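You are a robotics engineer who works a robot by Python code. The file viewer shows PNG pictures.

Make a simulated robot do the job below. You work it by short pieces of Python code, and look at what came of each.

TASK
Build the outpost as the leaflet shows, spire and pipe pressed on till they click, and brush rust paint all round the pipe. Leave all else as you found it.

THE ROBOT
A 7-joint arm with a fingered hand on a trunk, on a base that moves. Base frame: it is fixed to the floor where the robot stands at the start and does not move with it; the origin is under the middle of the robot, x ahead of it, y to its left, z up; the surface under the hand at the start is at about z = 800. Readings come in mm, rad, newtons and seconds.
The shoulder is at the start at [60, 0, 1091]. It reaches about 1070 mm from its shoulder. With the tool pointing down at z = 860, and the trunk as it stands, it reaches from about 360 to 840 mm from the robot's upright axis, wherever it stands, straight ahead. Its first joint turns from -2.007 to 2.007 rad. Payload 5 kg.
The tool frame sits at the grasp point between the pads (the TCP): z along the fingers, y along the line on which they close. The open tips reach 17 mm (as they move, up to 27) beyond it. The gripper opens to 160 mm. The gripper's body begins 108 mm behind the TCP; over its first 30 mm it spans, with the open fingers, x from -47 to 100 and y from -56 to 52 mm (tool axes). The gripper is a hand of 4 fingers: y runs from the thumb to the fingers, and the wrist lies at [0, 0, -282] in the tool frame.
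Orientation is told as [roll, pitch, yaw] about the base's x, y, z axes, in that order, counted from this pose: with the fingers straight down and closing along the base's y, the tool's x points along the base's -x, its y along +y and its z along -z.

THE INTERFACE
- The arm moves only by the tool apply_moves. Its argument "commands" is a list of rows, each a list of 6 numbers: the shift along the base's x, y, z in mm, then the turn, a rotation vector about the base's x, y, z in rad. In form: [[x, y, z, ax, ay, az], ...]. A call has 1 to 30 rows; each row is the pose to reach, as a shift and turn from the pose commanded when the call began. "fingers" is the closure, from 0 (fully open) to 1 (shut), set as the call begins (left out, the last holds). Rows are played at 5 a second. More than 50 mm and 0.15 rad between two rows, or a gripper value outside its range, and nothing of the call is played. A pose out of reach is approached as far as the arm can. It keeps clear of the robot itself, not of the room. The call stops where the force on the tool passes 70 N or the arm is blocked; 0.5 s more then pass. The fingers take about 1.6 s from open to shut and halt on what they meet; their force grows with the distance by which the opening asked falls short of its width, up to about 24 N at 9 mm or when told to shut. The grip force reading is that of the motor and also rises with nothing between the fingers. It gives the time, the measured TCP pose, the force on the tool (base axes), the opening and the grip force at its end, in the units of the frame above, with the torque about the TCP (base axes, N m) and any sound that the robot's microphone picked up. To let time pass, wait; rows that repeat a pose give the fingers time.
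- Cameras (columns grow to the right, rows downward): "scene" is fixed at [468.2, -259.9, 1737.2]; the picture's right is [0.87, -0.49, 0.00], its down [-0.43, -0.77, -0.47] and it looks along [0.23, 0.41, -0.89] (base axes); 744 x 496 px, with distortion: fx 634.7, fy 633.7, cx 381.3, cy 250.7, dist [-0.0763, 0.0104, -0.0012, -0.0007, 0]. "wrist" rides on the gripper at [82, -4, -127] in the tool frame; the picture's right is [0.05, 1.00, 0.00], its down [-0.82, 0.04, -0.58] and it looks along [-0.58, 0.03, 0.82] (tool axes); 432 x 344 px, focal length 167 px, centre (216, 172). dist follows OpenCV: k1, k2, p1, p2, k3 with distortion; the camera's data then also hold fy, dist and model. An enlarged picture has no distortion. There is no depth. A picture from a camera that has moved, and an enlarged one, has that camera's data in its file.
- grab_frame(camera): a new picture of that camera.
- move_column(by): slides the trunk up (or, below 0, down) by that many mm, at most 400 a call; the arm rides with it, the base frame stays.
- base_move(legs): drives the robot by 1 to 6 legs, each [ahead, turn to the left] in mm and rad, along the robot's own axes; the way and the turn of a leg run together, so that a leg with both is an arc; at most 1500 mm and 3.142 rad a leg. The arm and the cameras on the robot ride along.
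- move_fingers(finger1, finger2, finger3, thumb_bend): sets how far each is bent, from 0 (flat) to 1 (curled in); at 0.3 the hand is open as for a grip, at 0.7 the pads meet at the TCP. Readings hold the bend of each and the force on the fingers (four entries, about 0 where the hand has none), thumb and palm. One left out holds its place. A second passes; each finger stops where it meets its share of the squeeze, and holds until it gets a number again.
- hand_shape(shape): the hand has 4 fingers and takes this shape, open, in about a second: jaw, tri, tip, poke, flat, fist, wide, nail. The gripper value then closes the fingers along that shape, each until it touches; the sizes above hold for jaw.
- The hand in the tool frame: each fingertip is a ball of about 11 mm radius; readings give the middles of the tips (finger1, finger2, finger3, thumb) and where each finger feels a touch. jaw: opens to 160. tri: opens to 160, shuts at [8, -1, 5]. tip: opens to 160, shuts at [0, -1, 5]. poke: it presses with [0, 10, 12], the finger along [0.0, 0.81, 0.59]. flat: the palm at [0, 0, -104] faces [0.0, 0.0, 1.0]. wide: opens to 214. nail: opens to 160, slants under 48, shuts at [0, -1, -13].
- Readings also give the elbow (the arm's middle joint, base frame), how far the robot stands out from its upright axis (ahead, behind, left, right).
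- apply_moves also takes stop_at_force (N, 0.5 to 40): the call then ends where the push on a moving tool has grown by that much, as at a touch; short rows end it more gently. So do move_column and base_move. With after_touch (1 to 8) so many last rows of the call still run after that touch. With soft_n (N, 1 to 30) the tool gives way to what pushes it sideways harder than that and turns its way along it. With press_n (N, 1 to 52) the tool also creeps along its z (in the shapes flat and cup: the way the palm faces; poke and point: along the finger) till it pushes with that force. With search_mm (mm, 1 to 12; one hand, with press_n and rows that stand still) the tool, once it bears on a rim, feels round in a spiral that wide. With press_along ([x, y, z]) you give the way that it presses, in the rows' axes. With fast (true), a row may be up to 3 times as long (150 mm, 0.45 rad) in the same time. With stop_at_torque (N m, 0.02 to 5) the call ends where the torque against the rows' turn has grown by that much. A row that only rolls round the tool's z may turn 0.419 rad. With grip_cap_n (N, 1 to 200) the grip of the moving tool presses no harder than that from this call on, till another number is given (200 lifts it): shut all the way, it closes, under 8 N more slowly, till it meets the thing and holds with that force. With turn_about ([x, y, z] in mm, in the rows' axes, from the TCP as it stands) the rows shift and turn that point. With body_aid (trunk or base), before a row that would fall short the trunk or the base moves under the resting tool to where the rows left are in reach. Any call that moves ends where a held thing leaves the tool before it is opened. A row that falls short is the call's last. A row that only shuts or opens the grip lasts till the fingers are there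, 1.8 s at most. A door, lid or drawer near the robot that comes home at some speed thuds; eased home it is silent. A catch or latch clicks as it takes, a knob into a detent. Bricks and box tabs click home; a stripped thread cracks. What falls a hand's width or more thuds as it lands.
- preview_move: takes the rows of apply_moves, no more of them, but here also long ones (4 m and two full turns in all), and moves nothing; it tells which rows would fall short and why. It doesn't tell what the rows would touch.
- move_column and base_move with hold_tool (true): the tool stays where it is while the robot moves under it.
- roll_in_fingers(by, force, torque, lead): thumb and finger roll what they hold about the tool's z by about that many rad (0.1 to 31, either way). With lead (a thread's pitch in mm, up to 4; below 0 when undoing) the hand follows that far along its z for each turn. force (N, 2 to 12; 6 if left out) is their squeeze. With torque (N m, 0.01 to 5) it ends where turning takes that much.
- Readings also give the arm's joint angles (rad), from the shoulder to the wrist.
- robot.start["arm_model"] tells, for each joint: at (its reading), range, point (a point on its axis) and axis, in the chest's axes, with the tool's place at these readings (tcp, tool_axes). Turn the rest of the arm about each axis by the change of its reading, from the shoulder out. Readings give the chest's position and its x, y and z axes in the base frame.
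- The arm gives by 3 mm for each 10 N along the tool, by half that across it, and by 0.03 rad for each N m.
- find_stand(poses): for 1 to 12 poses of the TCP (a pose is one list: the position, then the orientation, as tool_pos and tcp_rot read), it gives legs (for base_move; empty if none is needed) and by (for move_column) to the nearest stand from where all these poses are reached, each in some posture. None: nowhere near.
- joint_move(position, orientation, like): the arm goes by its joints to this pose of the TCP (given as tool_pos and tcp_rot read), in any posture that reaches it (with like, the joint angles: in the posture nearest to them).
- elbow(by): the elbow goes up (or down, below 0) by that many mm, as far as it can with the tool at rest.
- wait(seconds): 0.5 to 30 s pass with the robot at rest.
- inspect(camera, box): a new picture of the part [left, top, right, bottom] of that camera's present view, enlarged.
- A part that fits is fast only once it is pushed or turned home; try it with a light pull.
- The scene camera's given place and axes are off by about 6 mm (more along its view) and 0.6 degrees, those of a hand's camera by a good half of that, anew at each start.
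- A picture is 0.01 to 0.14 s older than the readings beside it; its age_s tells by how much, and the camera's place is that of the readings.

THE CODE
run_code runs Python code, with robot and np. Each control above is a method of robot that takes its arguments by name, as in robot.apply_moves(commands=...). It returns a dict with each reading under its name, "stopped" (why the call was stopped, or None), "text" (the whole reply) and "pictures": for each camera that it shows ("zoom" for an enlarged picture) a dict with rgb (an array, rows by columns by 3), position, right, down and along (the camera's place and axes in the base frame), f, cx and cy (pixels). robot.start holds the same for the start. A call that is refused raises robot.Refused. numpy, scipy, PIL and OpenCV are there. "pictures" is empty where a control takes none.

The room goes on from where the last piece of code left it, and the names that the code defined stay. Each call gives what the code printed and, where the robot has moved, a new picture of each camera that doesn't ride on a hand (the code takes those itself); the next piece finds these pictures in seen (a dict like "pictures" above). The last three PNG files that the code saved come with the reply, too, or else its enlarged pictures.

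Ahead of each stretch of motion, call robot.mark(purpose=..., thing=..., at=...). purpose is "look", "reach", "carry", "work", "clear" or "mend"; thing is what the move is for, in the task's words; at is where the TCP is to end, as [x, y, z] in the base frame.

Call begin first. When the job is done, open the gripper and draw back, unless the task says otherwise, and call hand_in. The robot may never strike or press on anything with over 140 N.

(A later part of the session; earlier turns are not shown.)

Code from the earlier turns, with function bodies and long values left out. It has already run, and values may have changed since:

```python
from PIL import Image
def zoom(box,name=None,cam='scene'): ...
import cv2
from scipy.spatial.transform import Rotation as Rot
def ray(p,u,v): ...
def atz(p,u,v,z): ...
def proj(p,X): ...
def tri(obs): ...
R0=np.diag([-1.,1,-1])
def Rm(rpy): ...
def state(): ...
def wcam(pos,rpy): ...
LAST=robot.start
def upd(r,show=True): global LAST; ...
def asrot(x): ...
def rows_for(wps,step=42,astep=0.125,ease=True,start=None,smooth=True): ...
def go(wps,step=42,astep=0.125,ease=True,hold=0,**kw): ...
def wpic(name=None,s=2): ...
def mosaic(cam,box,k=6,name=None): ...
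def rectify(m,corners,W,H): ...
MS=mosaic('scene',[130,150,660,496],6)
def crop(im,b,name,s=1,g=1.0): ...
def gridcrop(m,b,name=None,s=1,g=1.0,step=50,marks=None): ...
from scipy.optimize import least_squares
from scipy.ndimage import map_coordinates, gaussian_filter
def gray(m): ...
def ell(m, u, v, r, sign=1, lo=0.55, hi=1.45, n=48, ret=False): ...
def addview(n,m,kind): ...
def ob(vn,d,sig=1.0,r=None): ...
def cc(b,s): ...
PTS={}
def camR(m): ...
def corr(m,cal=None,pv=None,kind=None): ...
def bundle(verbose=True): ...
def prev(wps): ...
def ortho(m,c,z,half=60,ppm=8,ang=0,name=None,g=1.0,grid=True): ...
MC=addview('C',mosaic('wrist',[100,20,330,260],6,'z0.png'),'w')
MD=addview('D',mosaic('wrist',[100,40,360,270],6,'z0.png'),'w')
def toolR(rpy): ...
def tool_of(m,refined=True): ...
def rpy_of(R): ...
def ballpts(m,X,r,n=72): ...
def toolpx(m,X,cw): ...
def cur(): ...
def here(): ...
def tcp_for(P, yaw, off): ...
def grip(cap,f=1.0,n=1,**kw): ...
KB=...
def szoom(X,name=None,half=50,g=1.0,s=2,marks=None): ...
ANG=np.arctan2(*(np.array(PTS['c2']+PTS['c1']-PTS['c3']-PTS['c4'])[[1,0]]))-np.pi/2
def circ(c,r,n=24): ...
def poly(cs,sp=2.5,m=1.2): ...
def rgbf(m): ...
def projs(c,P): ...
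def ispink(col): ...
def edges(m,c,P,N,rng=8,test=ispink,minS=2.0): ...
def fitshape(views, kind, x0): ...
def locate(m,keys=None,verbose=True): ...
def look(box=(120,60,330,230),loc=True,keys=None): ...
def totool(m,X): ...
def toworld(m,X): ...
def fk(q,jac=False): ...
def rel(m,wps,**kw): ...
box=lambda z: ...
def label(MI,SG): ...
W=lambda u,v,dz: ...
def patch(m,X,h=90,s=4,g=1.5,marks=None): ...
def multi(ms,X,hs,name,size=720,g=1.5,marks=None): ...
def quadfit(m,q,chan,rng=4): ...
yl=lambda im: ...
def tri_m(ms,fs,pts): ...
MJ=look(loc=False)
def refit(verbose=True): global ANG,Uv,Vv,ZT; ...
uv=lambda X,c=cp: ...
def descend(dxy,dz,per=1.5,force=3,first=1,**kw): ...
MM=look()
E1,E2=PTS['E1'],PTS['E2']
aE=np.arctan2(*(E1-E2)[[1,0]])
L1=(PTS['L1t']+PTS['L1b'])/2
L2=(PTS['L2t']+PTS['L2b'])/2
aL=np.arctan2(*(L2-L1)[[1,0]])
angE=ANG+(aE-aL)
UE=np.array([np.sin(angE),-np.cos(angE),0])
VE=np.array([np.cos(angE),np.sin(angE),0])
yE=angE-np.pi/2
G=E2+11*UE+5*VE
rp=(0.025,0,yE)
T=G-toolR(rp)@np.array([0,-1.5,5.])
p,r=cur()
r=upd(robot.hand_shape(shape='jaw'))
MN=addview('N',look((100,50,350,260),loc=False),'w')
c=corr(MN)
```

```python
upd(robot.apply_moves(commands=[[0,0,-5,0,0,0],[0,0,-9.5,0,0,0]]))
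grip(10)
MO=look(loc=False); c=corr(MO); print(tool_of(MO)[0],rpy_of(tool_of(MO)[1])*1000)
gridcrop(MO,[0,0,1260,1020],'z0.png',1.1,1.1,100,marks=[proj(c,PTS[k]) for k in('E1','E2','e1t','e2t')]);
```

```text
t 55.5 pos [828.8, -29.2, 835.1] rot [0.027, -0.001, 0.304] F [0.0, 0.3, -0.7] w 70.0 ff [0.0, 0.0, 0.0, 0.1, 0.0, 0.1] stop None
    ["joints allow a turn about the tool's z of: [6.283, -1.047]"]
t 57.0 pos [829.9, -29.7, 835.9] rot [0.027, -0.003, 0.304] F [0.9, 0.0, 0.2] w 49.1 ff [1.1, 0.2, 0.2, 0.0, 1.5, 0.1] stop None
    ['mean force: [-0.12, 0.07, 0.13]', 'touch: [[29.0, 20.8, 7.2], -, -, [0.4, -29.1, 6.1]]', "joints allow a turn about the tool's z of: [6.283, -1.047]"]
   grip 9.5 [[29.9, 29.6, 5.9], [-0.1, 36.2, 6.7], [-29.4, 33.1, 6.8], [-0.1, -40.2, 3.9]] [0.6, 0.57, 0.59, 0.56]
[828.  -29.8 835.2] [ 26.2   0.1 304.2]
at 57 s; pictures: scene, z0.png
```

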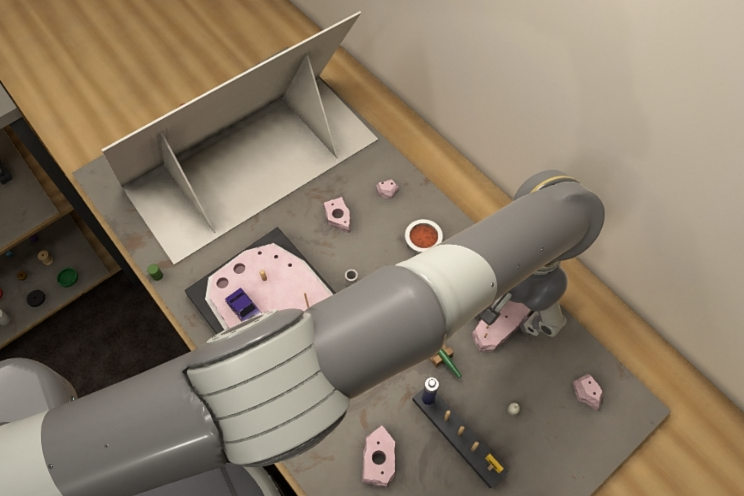

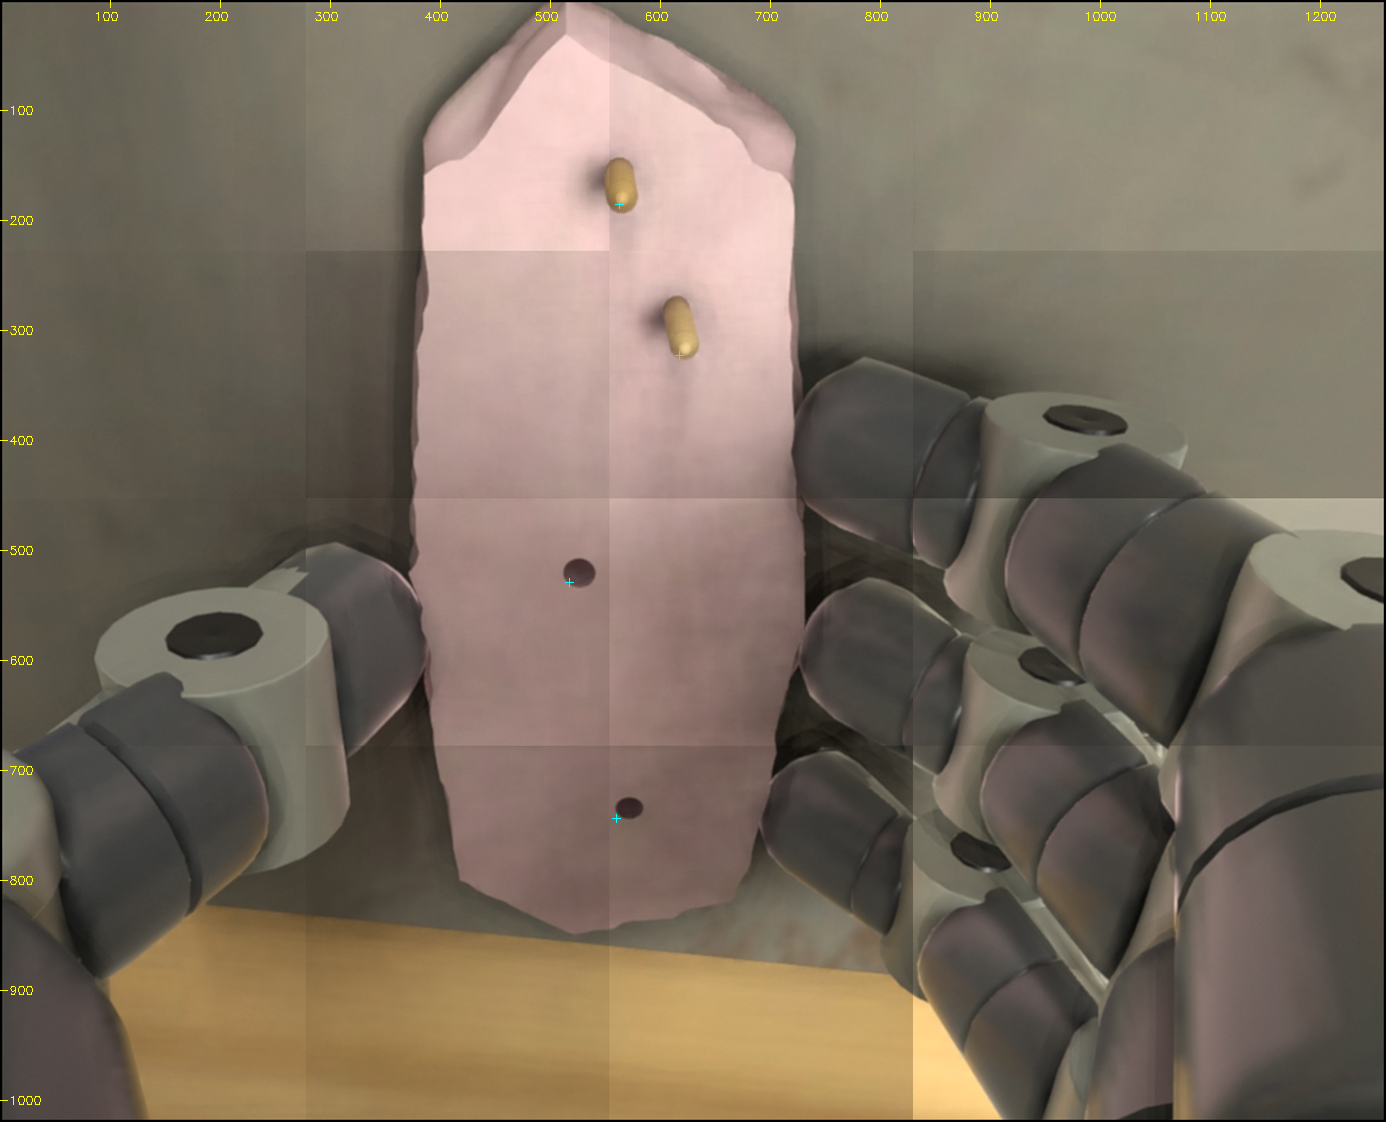

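```python
robot.mark(purpose='carry',thing='long foam slab (step 4)',at=[567,96,877])
r=upd(robot.apply_moves(commands=[[0,0,0,0,0,0],[0,0,4,0,0,0],[0,0,14,0,0,0],[0,0,28,0,0,0]],grip_cap_n=12)); print(r['fingertips'],r['grip_force'])
MP=look(loc=False); c=corr(MP); print(tool_of(MP)[0],rpy_of(tool_of(MP)[1])*1000)
gridcrop(MP,[0,0,1260,1020],'z0.png',1.1,1.1,100);
```

```text
t 58.3 pos [829.5, -29.4, 862.9] rot [0.027, -0.003, 0.304] F [0.5, -0.5, -0.6] w 47.4 ff [3.1, 3.7, 3.8, 0.1, 10.7, 0.0] stop None
    ['touch: [[28.9, 21.7, 7.1], [-1.6, 26.4, 8.2], [-30.1, 22.4, 6.8], [0.7, -28.4, 5.9]]', "joints allow a turn about the tool's z of: [6.283, -1.047]"]
[[29.9, 29.6, 5.9], [0.6, 35.3, 6.1], [-30.5, 32.0, 5.7], [-0.1, -38.4, 3.1]] 12.0
[828.1 -30.7 864.4] [ 25.4  -2.9 302.4]
at 58 s; pictures: scene, z0.png
```

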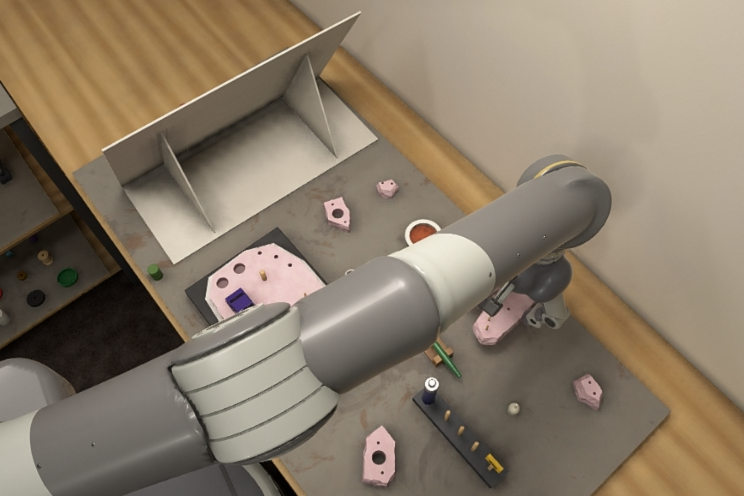

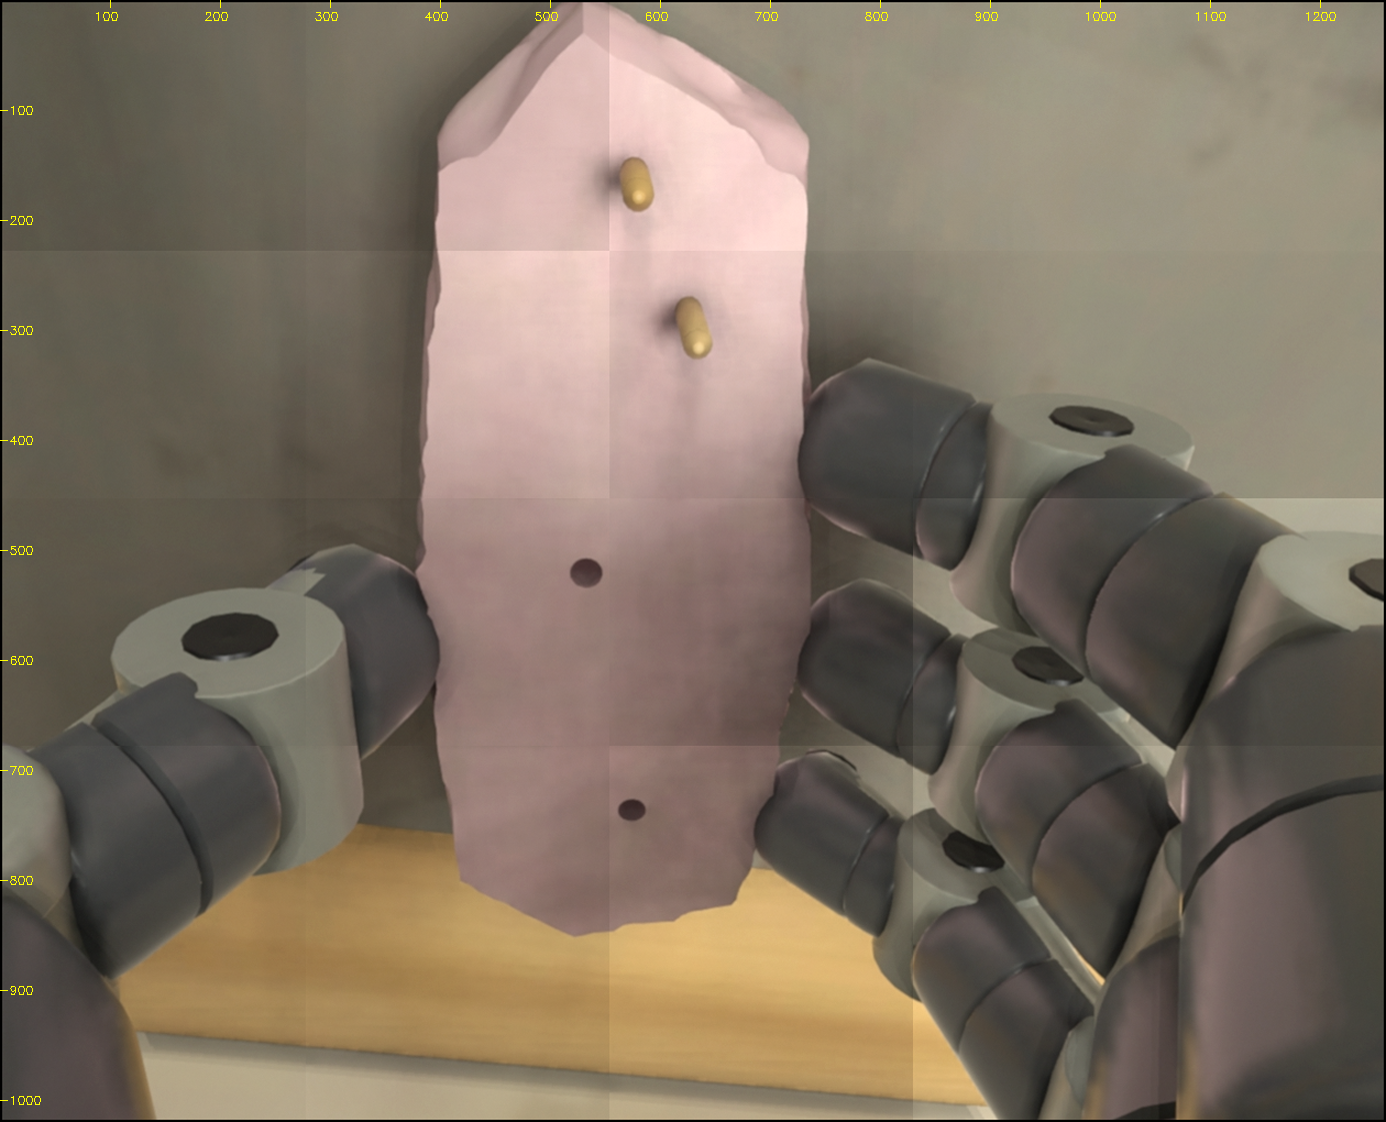

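```python
def outline(m,seed,z,half=80,ppm=10,tol=0.93,sp=1.5):
    im=ortho(m,seed,z,half,ppm,0,grid=False); g=gaussian_filter(im.astype(np.float32).mean(2),1.0)
    c0=int(half*ppm); ref=np.median(g[c0-10:c0+10,c0-10:c0+10])
    gr=np.hypot(*np.gradient(g)); mk=((g>ref*tol)).astype(np.uint8)
    mk=cv2.morphologyEx(mk,cv2.MORPH_OPEN,np.ones((7,7),np.uint8))
    n,lab=cv2.connectedComponents(mk); mk=(lab==lab[c0,c0]).astype(np.uint8)
    cs=max(cv2.findContours(mk,cv2.RETR_EXTERNAL,cv2.CHAIN_APPROX_NONE)[0],key=len)[:,0].astype(float)
    cs=np.c_[gaussian_filter(cs[:,0],4,mode='wrap'),gaussian_filter(cs[:,1],4,mode='wrap')]
    P=np.c_[seed[0]-(cs[:,1]-c0)/ppm,seed[1]-(cs[:,0]-c0)/ppm,np.full(len(cs),z)]
    Tn=np.roll(P,-6,0)-np.roll(P,6,0); Tn/=np.linalg.norm(Tn,axis=1)[:,None]; N=np.cross(Tn,[0,0,1.])
    if ((P.mean(0)-P)*N).sum(1).mean()<0: N=-N
    k=int(sp*ppm); P=P[::k];N=N[::k]
    e,n,ok=edges(m,corr(m),P,N,3,None,1.0)
    return np.array([atz(corr(m),*q,z) for q in e[ok]]),N[ok]
def partmodel(m,seed,z,holes,**kw):
    P,N=outline(m,seed,z,**kw); Ps=[P];Ns=[N]
    for c,r in holes:
        a,b=circ(c,r,20); e,n,ok=edges(m,corr(m),a,b,3,None,1.0); a=np.array([atz(corr(m),*q,z) for q in e[ok]]); Ps.append(a);Ns.append(b[ok])
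    return np.vstack(Ps),np.vstack(Ns)
def fitpart(model,views,R,t,name=None,rngs=(14,7,3),sig=(3,0.03),g=1.0):
    P0,N0=model; c0=(P0@R.T+t).mean(0); x=np.zeros(6)
    def pose(x):
        Q=Rot.from_rotvec(x[3:]).as_matrix(); return Q@R,Q@(t-c0)+c0+x[:3]
    for rng in rngs:
        Rr,tt=pose(x); E=[(corr(m),)+edges(m,corr(m),P0@Rr.T+tt,N0@Rr.T,rng,minS=1.0) for m in views]
        def f(x):
            Rr,tt=pose(x); P=P0@Rr.T+tt
            return np.concatenate([((projs(c,P[ok])-e[ok])*n[ok]).sum(1) for c,e,n,ok in E]+[x[:3]/sig[0],x[3:]/sig[1]])
        sol=least_squares(f,x,loss='cauchy',f_scale=max(0.6,rng/4),x_scale=[1,1,1,.02,.02,.02]); x=sol.x
    Rr,tt=pose(x); print('fit n',[int(e[3].sum()) for e in E],'med %.2f'%np.median(np.abs(f(x)[:-6])),'d',x[:3],'rot mrad',x[3:]*1000)
    if name:
        ims=[]
        for m in views:
            q=projs(corr(m),P0@Rr.T+tt); lo=np.maximum(q.min(0)-60,0); hi=q.max(0)+60
            s=min(3,900/(hi-lo).max()); im=gridcrop(m,[*lo,*hi],None,s,g).copy()
            for u,v in q: cv2.circle(im,(int(round((u-int(lo[0])+.5)*s-.5)),int(round((v-int(lo[1])+.5)*s-.5))),1,(0,255,255),-1)
            ims.append(im)
        H=max(i.shape[0] for i in ims); Image.fromarray(np.hstack([np.pad(i,((0,H-i.shape[0]),(0,0),(0,0))) for i in ims])).save(name)
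    return Rr,tt
modE=partmodel(MS,E2+20*UE,E2[2],[(E1,2.1),(E2,2.1)],half=90)
pO,RO=tool_of(MO); pP,RP=tool_of(MP)
R1=RP@RO.T; t1=pP-R1@pO+[-0.5,2,-1.5]
RE,tE=fitpart(modE,[MP],R1,t1,'z0.png')
hT=totool(MP,np.array([E2,E1])@RE.T+tE); nT=RP.T@RE[:,2]; print(hT,np.round(nT,4).tolist(),np.round(RE[:,2],4).tolist())
```

```text
fit n [157] med 0.21 d [-0.9 -0.1  0.2] rot mrad [ 2.9 -4.2  5.7]
[[ 12.2  -6.1   2.9]
 [-27.7   2.    2.9]] [0.005, 0.0246, -0.9997] [-0.0072, -0.0031, 1.0]
at 58 s; pictures: z0.png
```

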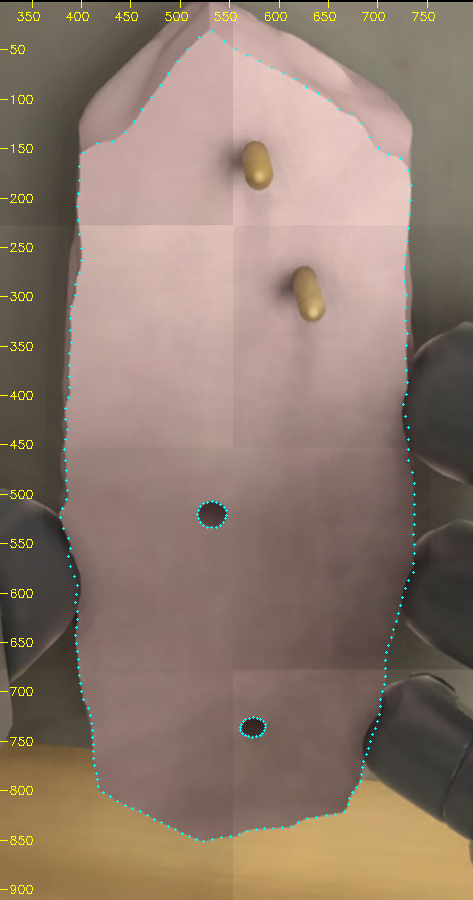

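```python
def inhand(m,R,t):
    p,Rt=tool_of(m); return Rt.T@R,Rt.T@(t-p)
def partworld(m,ih):
    p,Rt=tool_of(m); return Rt@ih[0],Rt@ih[1]+p
def goal2(a,b,A,B,ztop):
    # pose taking reference points a,b onto A,B with a's height at ztop
    th=np.arctan2(*(B-A)[[1,0]])-np.arctan2(*(b-a)[[1,0]]); R=Rot.from_rotvec([0,0,th]).as_matrix()
    M=(A+B)/2; M=np.array([M[0],M[1],ztop]); return R,M-R@((a+b)/2)
def tcpgoal(ih,gl):
    Rt=gl[0]@ih[0].T; return gl[1]-Rt@ih[1],Rot.from_matrix(Rt@R0.T)
ihE=inhand(MP,RE,tE)
T,rT=tcpgoal(ihE,goal2(E2,E1,L1,L2,951)); print(T,rT.as_euler('xyz')*1000)
p,r=cur(); yT=rT.as_euler('xyz')[2]
go([((800,-15,920),(0.025,0,0.1)),((660,60,975),(0.025,0,-0.9)),((T[0]+8,T[1]-2,975),(0.025,0,yT+0.05)),(T+[0,0,10],rT),(T,None)],step=30,astep=0.12,hold=2)
MQ=look((100,40,340,240)); RE,tE=fitpart(modE,[MQ],*partworld(MQ,ihE),'z0.png',rngs=(6,3))
H=np.array([E2,E1])@RE.T+tE; print(H,H[:,:2]-np.array([L1,L2])[:,:2],RE[:,2]*1000)
SQ=szoom((565,87,900),None,40); c=corr(SQ)
gridcrop(SQ,[0,0,900,900],'z1.png',2,1.1,marks=[proj(c,X) for X in list(H)+[PTS['L1b'],PTS['L2b'],PTS['L1t'],PTS['L2t']]])
gridcrop(MQ,[0,0,1440,1200],'z2.png',1,1.0,100,marks=[proj(corr(MQ),PTS[k]) for k in KB]);
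```

```text
[566.8  94.7 954. ] [   24.6     5.  -1386.5]
t 62.2 pos [568.6, 96.9, 951.5] rot [0.019, 0.002, -1.387] F [0.3, -1.3, 0.6] w 47.1 ff [3.3, 3.6, 3.6, 0.0, 10.7, 0.0] stop None
    ['mean force: [-0.03, -0.39, -0.2]', 'touch: [[29.1, 21.7, 7.5], [-1.2, 26.3, 7.9], [-30.2, 23.3, 6.3], [0.3, -28.8, 5.9]]', "joints allow a turn about the tool's z of: [3.142, -3.316]"]
locate n 42 med 0.16 pv [-0.2  1.   0.1] [0.2 1.  0.1]
fit n [194] med 0.29 d [ 0.1  0.  -0.1] rot mrad [-3.9  2.1 -1.5]
[[559.9 106.2 949.4]
 [575.   68.4 949.4]] [[1.2 0.5]
 [1.  0.6]] [   8.7    4.7 1000. ]
at 62 s; pictures: scene, z0.png, z1.png, z2.png
```

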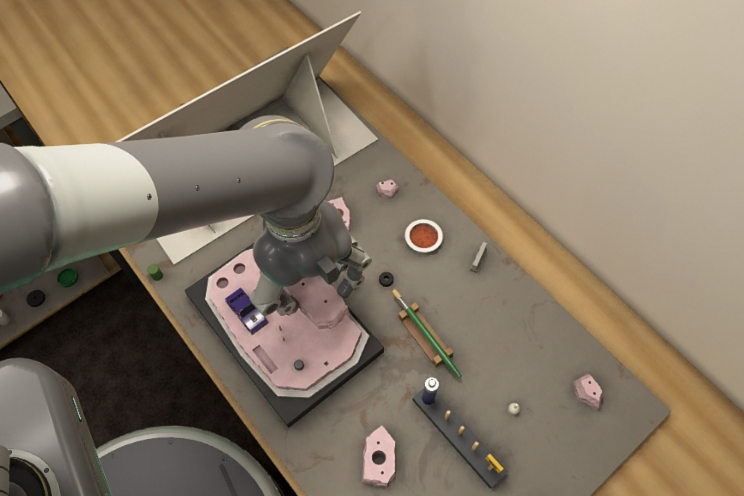

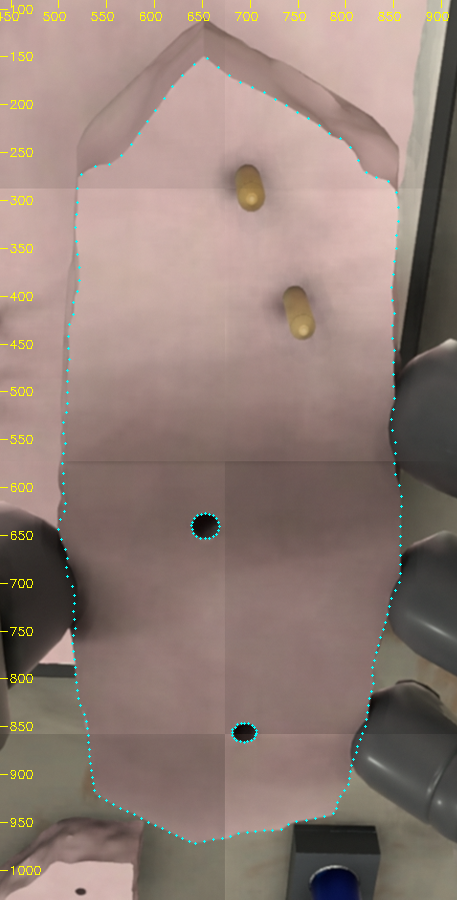

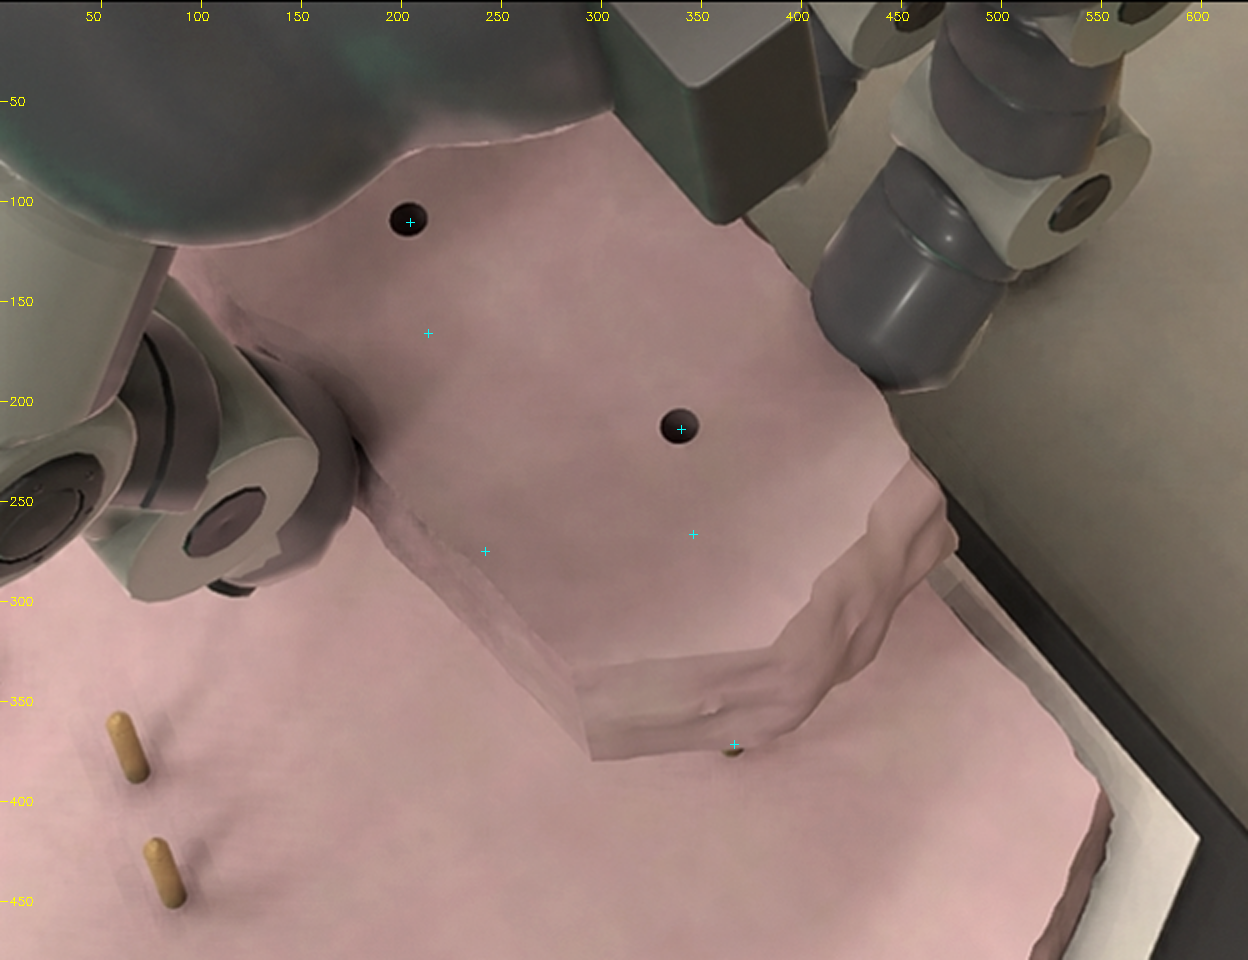

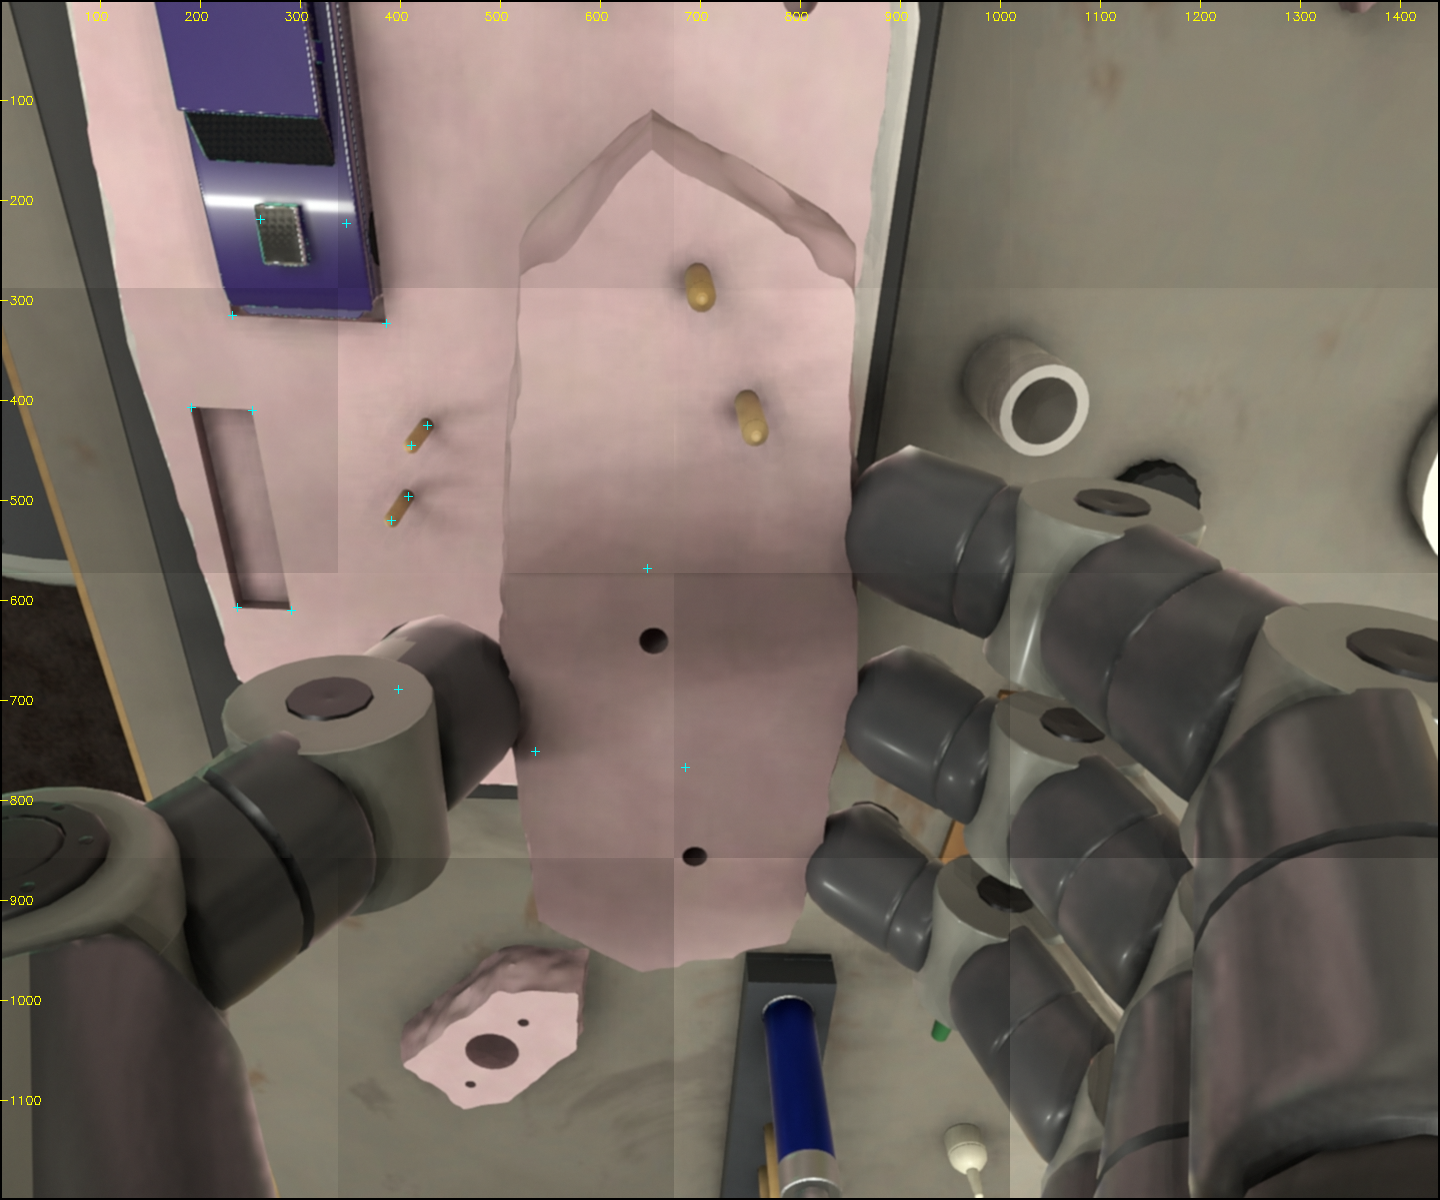

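```python
RE,tE=fitpart(modE,[MQ,SQ],RE,tE,rngs=(4,2))
H=np.array([E2,E1])@RE.T+tE; Hb=H-20*RE[:,2]; err=(Hb-np.array([L1,L2]))[:,:2]; print(H,err)
def slide(dxy,zs,force=4,drot=(0,0,0),**kw):
    rows=[[float(dxy[0]),float(dxy[1]),-float(z)]+[float(a) for a in drot] for z in zs]
    return upd(robot.apply_moves(commands=rows,stop_at_force=force,**kw))
robot.mark(purpose='carry',thing='long foam slab (step 4)',at=[567,95,878])
slide(-err.mean(0),[1.5,3,4.5,6,7.5,9,11,14,18,23,28,33])
MR=look((100,40,340,240)); ihE=inhand(MQ,RE,tE); RE,tE=fitpart(modE,[MR],*partworld(MR,ihE),'z0.png',rngs=(6,3))
H=np.array([E2,E1])@RE.T+tE; print(H,H[:,:2]-np.array([L1,L2])[:,:2],RE[:,2]*1000)
```

```text
fit n [188, 99] med 0.43 d [-0.   0.1  0.2] rot mrad [0.4 2.  0.1]
[[559.8 106.3 949.6]
 [575.   68.5 949.6]] [[1.  0.5]
 [0.8 0.6]]
t 65.1 pos [566.7, 95.5, 917.1] rot [0.019, 0.002, -1.387] F [-0.4, 0.0, 0.2] w 47.1 ff [3.5, 3.6, 3.6, 0.0, 10.8, 0.1] stop None
    ['touch: [[29.2, 22.8, 7.1], [-1.6, 25.6, 8.4], [-29.6, 22.9, 7.2], [0.5, -28.3, 5.8]]', "joints allow a turn about the tool's z of: [3.316, -3.316]"]
locate n 42 med 0.22 pv [ 0.  -0.2  0.2] [-0.6 -0.   0.1]
fit n [158] med 0.22 d [ 0.1 -0.1 -0.2] rot mrad [0.  0.2 0.5]
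[[558.3 105.4 916.3]
 [573.5  67.6 916.3]] [[-0.3 -0.3]
 [-0.4 -0.3]] [ 10.8   6.  999.9]
at 65 s; pictures: scene, z0.png
```

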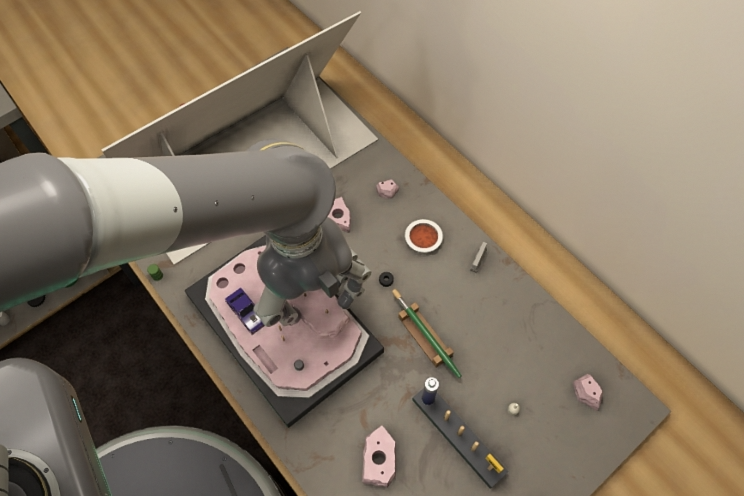

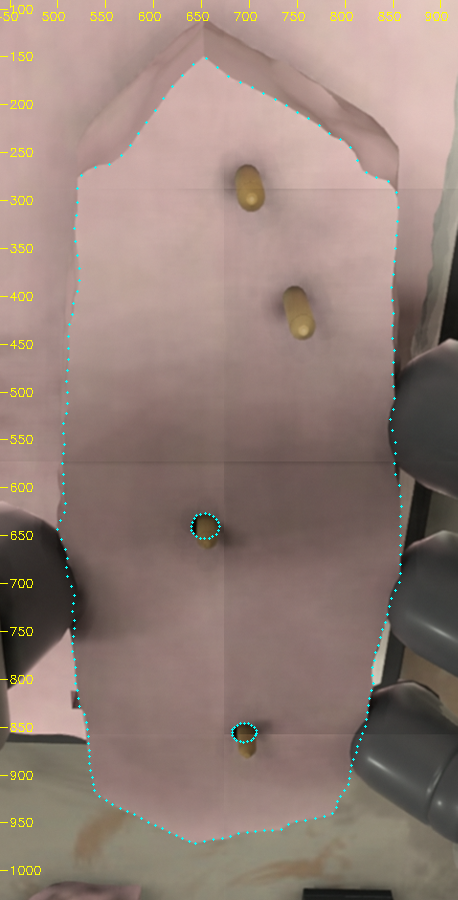

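```python
slide((0.2,0.2),[4,9,14,19,24,29,33,36,38,39.5,41,42.5,43.5,43.5],force=4)
MR=look((100,40,340,240)); RE,tE=fitpart(modE,[MR],*partworld(MR,ihE),'z0.png',rngs=(6,3))
H=np.array([E2,E1])@RE.T+tE; print(H,H[:,:2]-np.array([L1,L2])[:,:2],RE[:,2]*1000)
```

```text
t 68.1 pos [568.6, 95.6, 877.5] rot [0.02, 0.001, -1.388] F [-0.5, -1.2, 2.1] w 47.1 ff [4.4, 3.8, 3.3, 0.1, 11.3, 0.0] stop None
    ['touch: [[28.5, 21.4, 7.3], [-1.2, 26.3, 8.1], [-30.3, 23.7, 6.8], [0.4, -27.7, 6.5]]', "joints allow a turn about the tool's z of: [5.061, -3.491]"]
locate n 57 med 0.05 pv [ 0.4 -0.6  0. ] [-1.1 -1.3  0. ]
fit n [153] med 0.30 d [-0.1 -0.1 -0. ] rot mrad [ 3.3 -8.1  1.2]
[[558.2 105.9 875.3]
 [573.4  68.1 875.4]] [[-0.5  0.2]
 [-0.5  0.3]] [   0.1    4.  1000. ]
at 68 s; pictures: scene, z0.png
```

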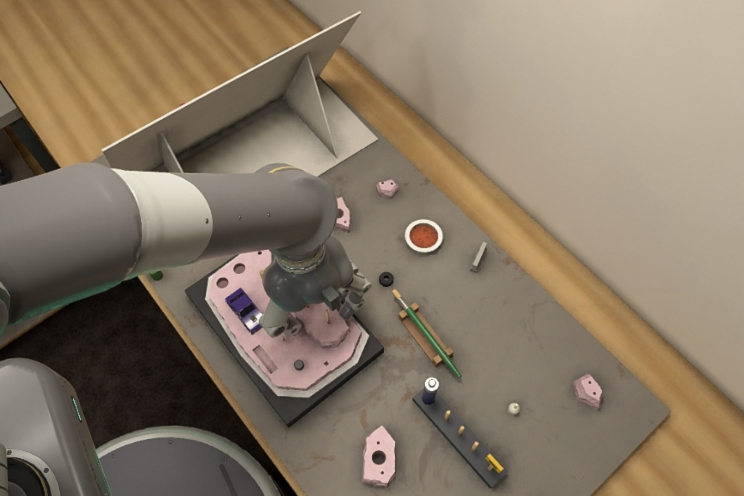

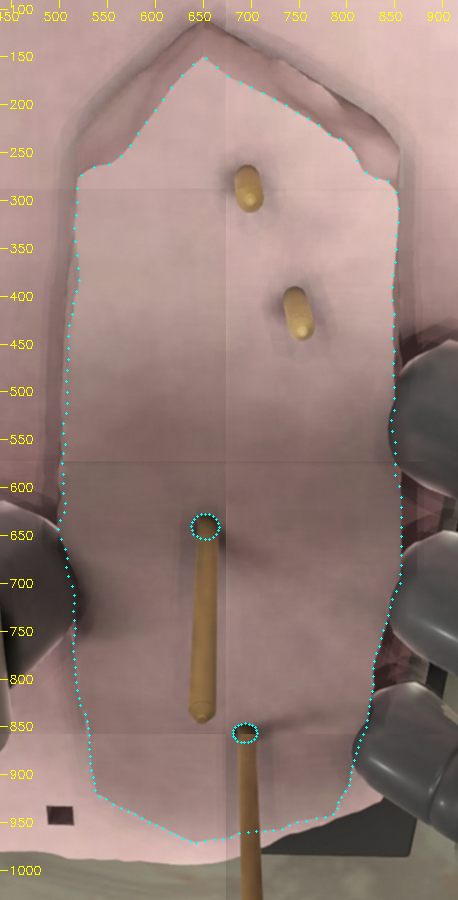

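```python
robot.mark(purpose='clear',thing='long foam slab (step 4)',at=[567,95,950])
r=upd(robot.apply_moves(commands=[[0,0,0,0,0,0]],fingers=0.635)); print(r['fingertips'])
D0,D1,D2=PTS['D0'],PTS['D1'],PTS['D2']; A0,A1,A2=PTS['A0'],PTS['A1'],PTS['A2']
modD=partmodel(MS,(D1*1.3-D0*0.3),D1[2],[(D1,2.1),(D2,2.1),(D0,10.3)],half=75)
SD=szoom(D0,None,45); RD,tD=fitpart(modD,[SD],np.eye(3),np.array([3,-2,0.]),'z0.png',rngs=(20,10,5,3),sig=(5,0.1))
print(np.array([D0,D1,D2]),np.array([D0,D1,D2])@RD.T+tD)
aD=np.arctan2(*(D1-D2)[[1,0]]); aA=np.arctan2(*(A1-A2)[[1,0]]); print(aD,aA,A0,A1,A2)
Image.fromarray(np.vstack([np.hstack([ortho(m,D2,D2[2],(70,40),6,ANG+aD-aL) for m in (MS,MD)]),np.hstack([ortho(m,A2,A2[2],(70,40),6,ANG+aA-aL) for m in (MS,MC)])])).save('z1.png')
```

```text
t 69.2 pos [567.1, 97.0, 877.4] rot [0.018, 0.002, -1.388] F [-0.6, 0.3, -0.2] w 58.5 ff [0.1, 0.0, 0.0, 0.0, 0.0, 0.0] stop None
    ['mean force: [0.21, 0.0, 1.28]', "joints allow a turn about the tool's z of: [5.061, -3.491]"]
[[30.1, 37.6, 6.2], [-0.6, 39.8, 5.9], [-29.2, 39.5, 6.8], [-0.2, -43.0, 3.8]]
fit n [182] med 0.01 d [-1.  -1.1  0.5] rot mrad [ -4.8   4.  -67.5]
[[ 544.9 -123.9  833.1]
 [ 553.1 -105.5  833.2]
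 [ 540.8 -144.3  833.2]] [[ 546.8 -126.8  833.7]
 [ 556.1 -109.1  833.6]
 [ 541.3 -146.9  833.8]]
1.2641631301266691 1.6284102794016133 [681.1 252.7 829. ] [681.9 272.7 829.1] [684.3 232.  829.1]
at 69 s; pictures: scene, z0.png, z1.png
```

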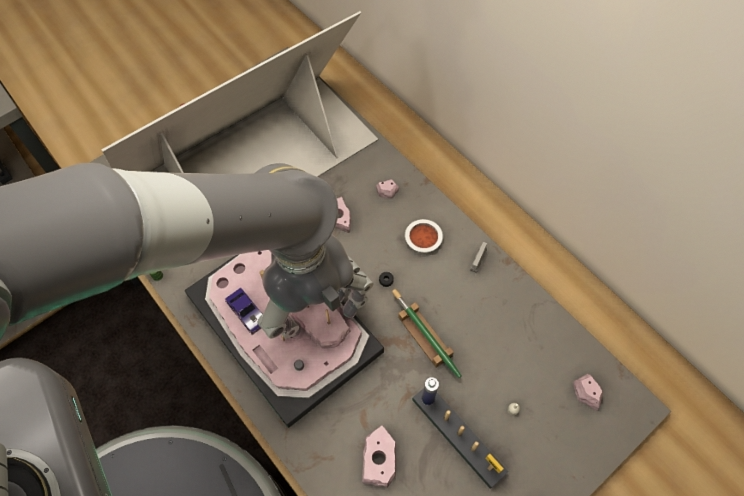

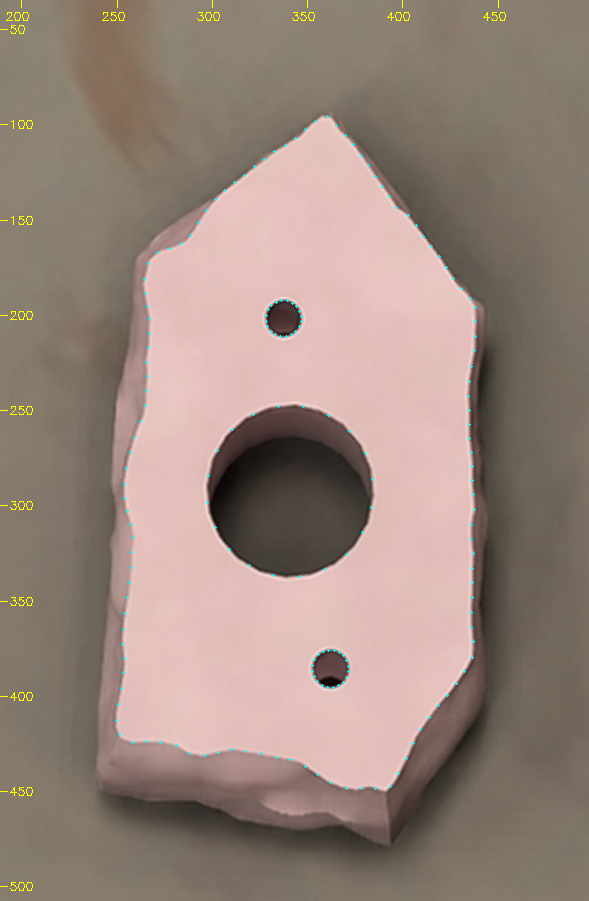

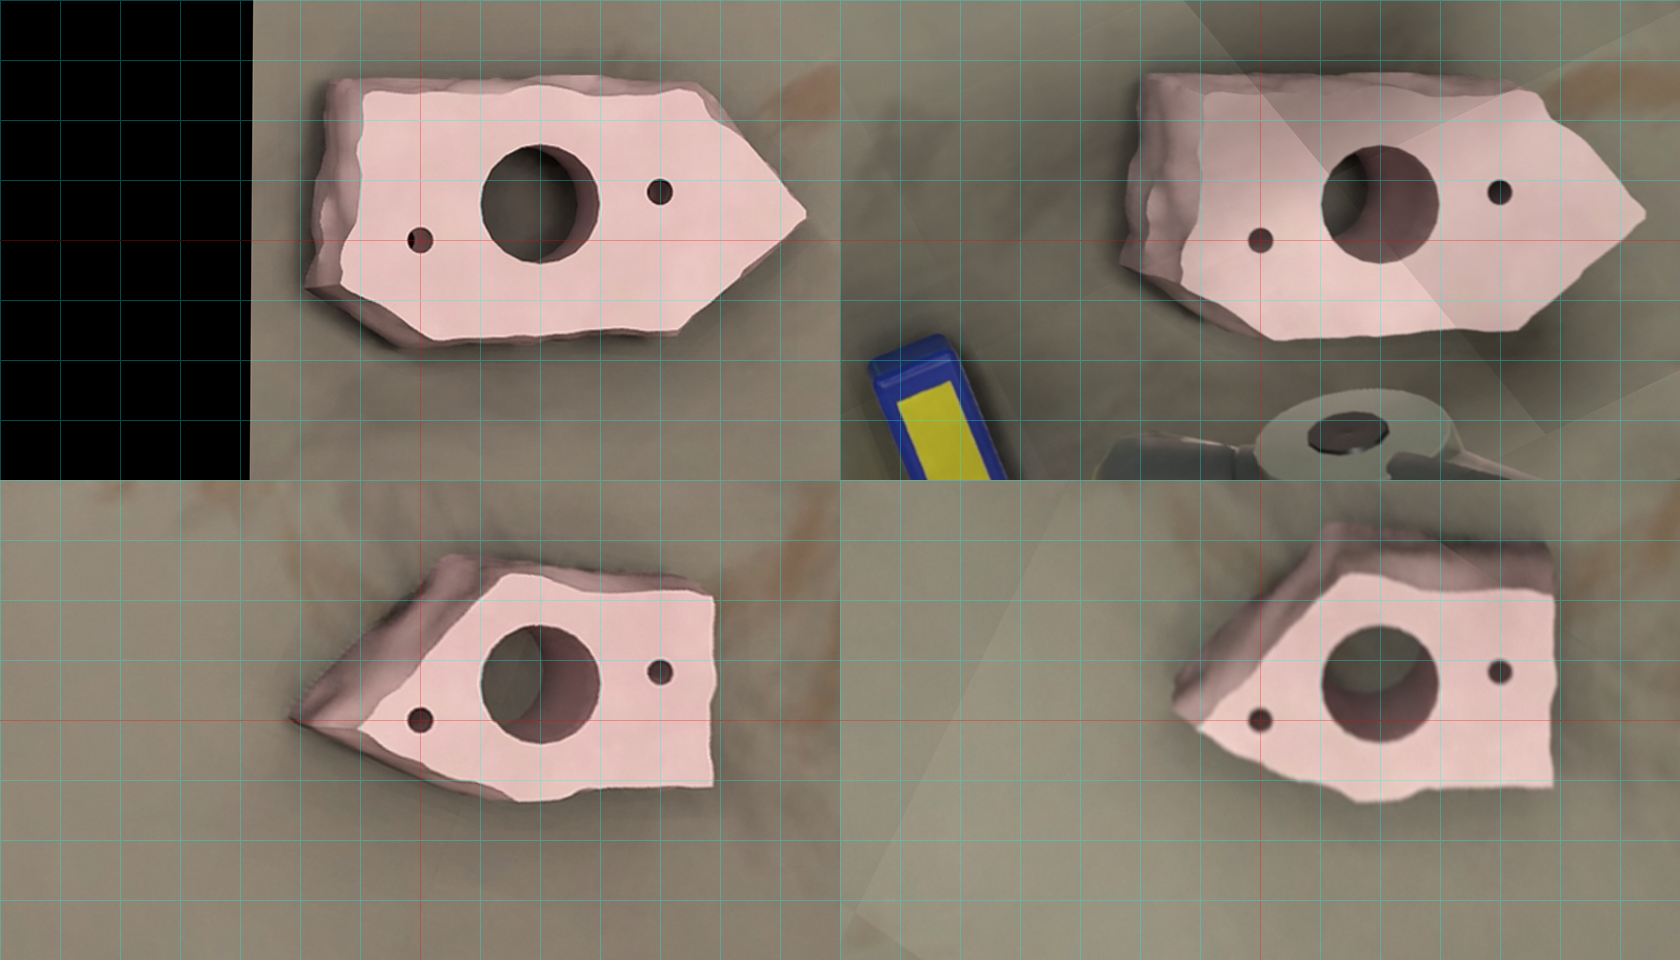

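```python
slabpose=(RE.copy(),tE.copy())
RD,tD=fitpart(modD,[SD],RD,tD,rngs=(3,),sig=(0.2,0.002))
# keep it level and at its measured height
th=Rot.from_matrix(RD).as_rotvec()[2]; cD=RD@D0+tD; o_,d_=ray(corr(SD),*proj(corr(SD),cD)); cD=o_+d_*(D0[2]-o_[2])/d_[2]
RD=Rot.from_rotvec([0,0,th]).as_matrix(); tD=cD-RD@D0
def frame(a,b):
    ang=ANG+np.arctan2(*(b-a)[[1,0]])-aL
    return np.array([np.sin(ang),-np.cos(ang),0]),np.array([np.cos(ang),np.sin(ang),0]),ang-np.pi/2
d2,d1=RD@D2+tD,RD@D1+tD; UD,VD,yD=frame(d2,d1)
G=d2+22*UD+4.5*VD; G[2]=830.3
rp=(0.035,0,yD); T=G-toolR(rp)@np.array([0,-2.7,5.]); print(T,yD)
p,r=cur()
wps=[(p+[0,0,35],r),(p+[0,0,78],r),((560,30,962),(0.025,0,-0.6)),((T[0],T[1]+15,925),(0.03,0,0.7)),((T[0],T[1],888),rp)]
print(prev(wps+[(T,rp)]))
robot.mark(purpose='reach',thing='middle foam rock (step 5)',at=[float(x) for x in T])
go(wps,step=40,astep=0.135,hold=1)
r=upd(robot.hand_shape(shape='tip'))
MN2=look(loc=False); print(tool_of(MN2)[0])
R2_,t2_=fitpart(modD,[MN2],RD,tD,'z0.png'); print(R2_@D0+t2_-cD)
```

```text
fit n [182] med 0.00 d [-0. -0.  0.] rot mrad [ 0. -0. -0.]
[ 547.3 -124.6  835.4] 0.9981087651828426
every row is in reach
t 74.1 pos [550.3, -122.8, 888.3] rot [0.044, -0.005, 1.002] F [0.5, 0.4, 0.1] w 58.1 ff [0.0, 0.0, 0.0, 0.0, 0.0, 0.0] stop None
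    ["joints allow a turn about the tool's z of: [6.283, -0.524]"]
t 75.0 pos [550.3, -122.9, 888.4] rot [0.044, -0.005, 1.0] F [-0.6, 0.1, 0.2] w 159.6 ff [0.0, 0.0, 0.0, 0.0, 0.1, 0.0] stop None
[ 549.2 -123.7  888.8]
fit n [176] med 0.17 d [-0.3 -0.   0.2] rot mrad [-2.7  2.1  0.3]
[-0.3 -0.   0.2]
at 75 s; pictures: scene, z0.png
```

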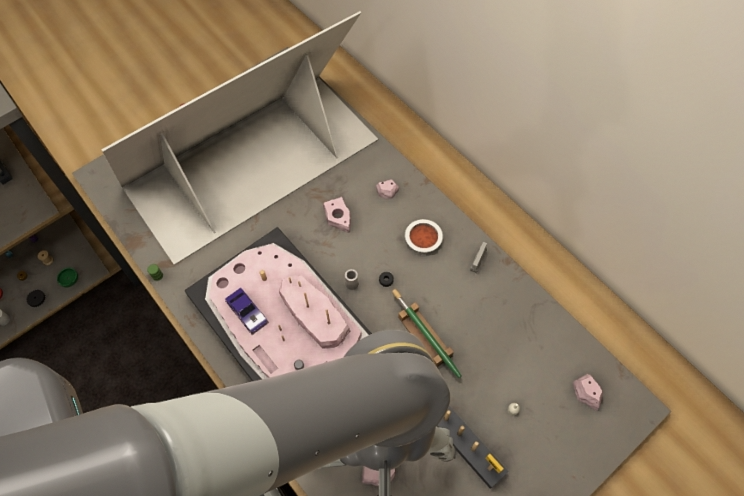

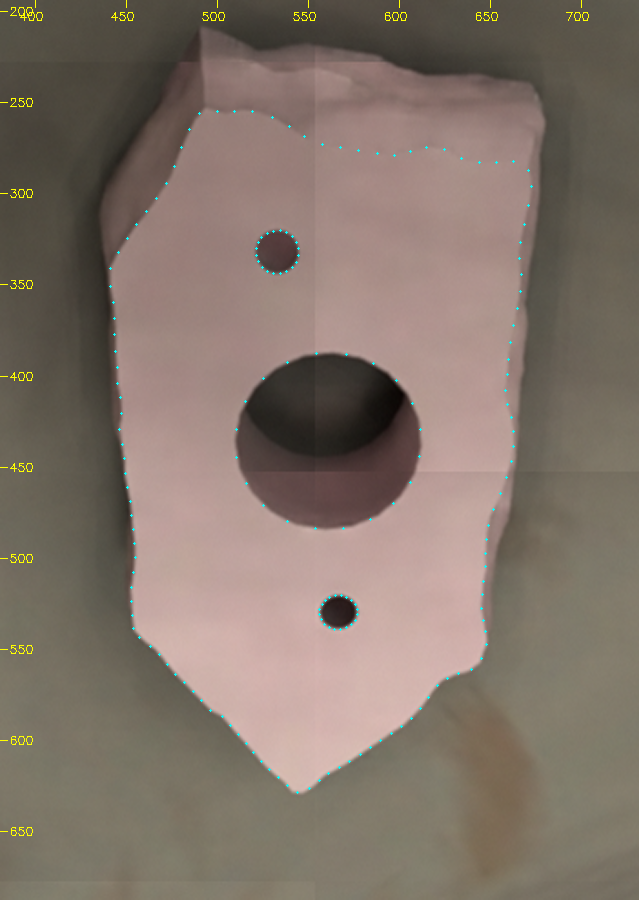

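```python
rel(MN2,[(T+[0,0,30],rp),(T,None)],step=8,hold=1,fingers=0.63); here()
grip(10,n=2)
MP=look(loc=False); print(tool_of(MP)[0],rpy_of(tool_of(MP)[1])*1000)
R2_,t2_=fitpart(modD,[MP],RD,tD,'z0.png'); print(R2_@D0+t2_-cD)
```

```text
t 77.3 pos [547.3, -125.8, 835.3] rot [0.029, 0.001, 0.999] F [0.3, 0.2, 0.5] w 60.3 ff [0.0, 0.0, 0.1, 0.0, 0.1, 0.1] stop None
    ["joints allow a turn about the tool's z of: [6.283, -0.524]"]
   cmd [ -1.9  -0.8 -53.4] [-8.9 -5.9 -1.2] dq mrad [ -75.   86.  -89.   37.  -80. -143.  141.]
here [ 547.  -126.4  835.6] [0.0305, 0.0037, 0.9986]
t 79.2 pos [547.3, -125.8, 835.3] rot [0.029, 0.001, 0.999] F [0.9, 0.1, -0.4] w 37.5 ff [0.1, 8.5, 0.0, 0.0, 8.6, 0.1] stop None
    ['mean force: [0.14, 0.03, -0.18]', 'touch: [-, [-0.3, 18.7, 7.1], -, [0.2, -22.6, 5.8]]', "joints allow a turn about the tool's z of: [6.283, -0.524]"]
   grip 9.8 [[30.6, 106.9, -2.3], [0.4, 27.1, 6.1], [-29.9, 107.8, -2.8], [0.0, -32.5, 4.2]] [0.17, 0.62, 0.16, 0.6]
[ 547.  -126.4  835.6] [ 30.4   3.6 998.7]
fit n [159] med 0.15 d [ 0.9 -0.4 -0.2] rot mrad [ 2.2  6.5 -2.1]
[ 0.9 -0.3 -0.2]
at 79 s; pictures: scene, z0.png
```

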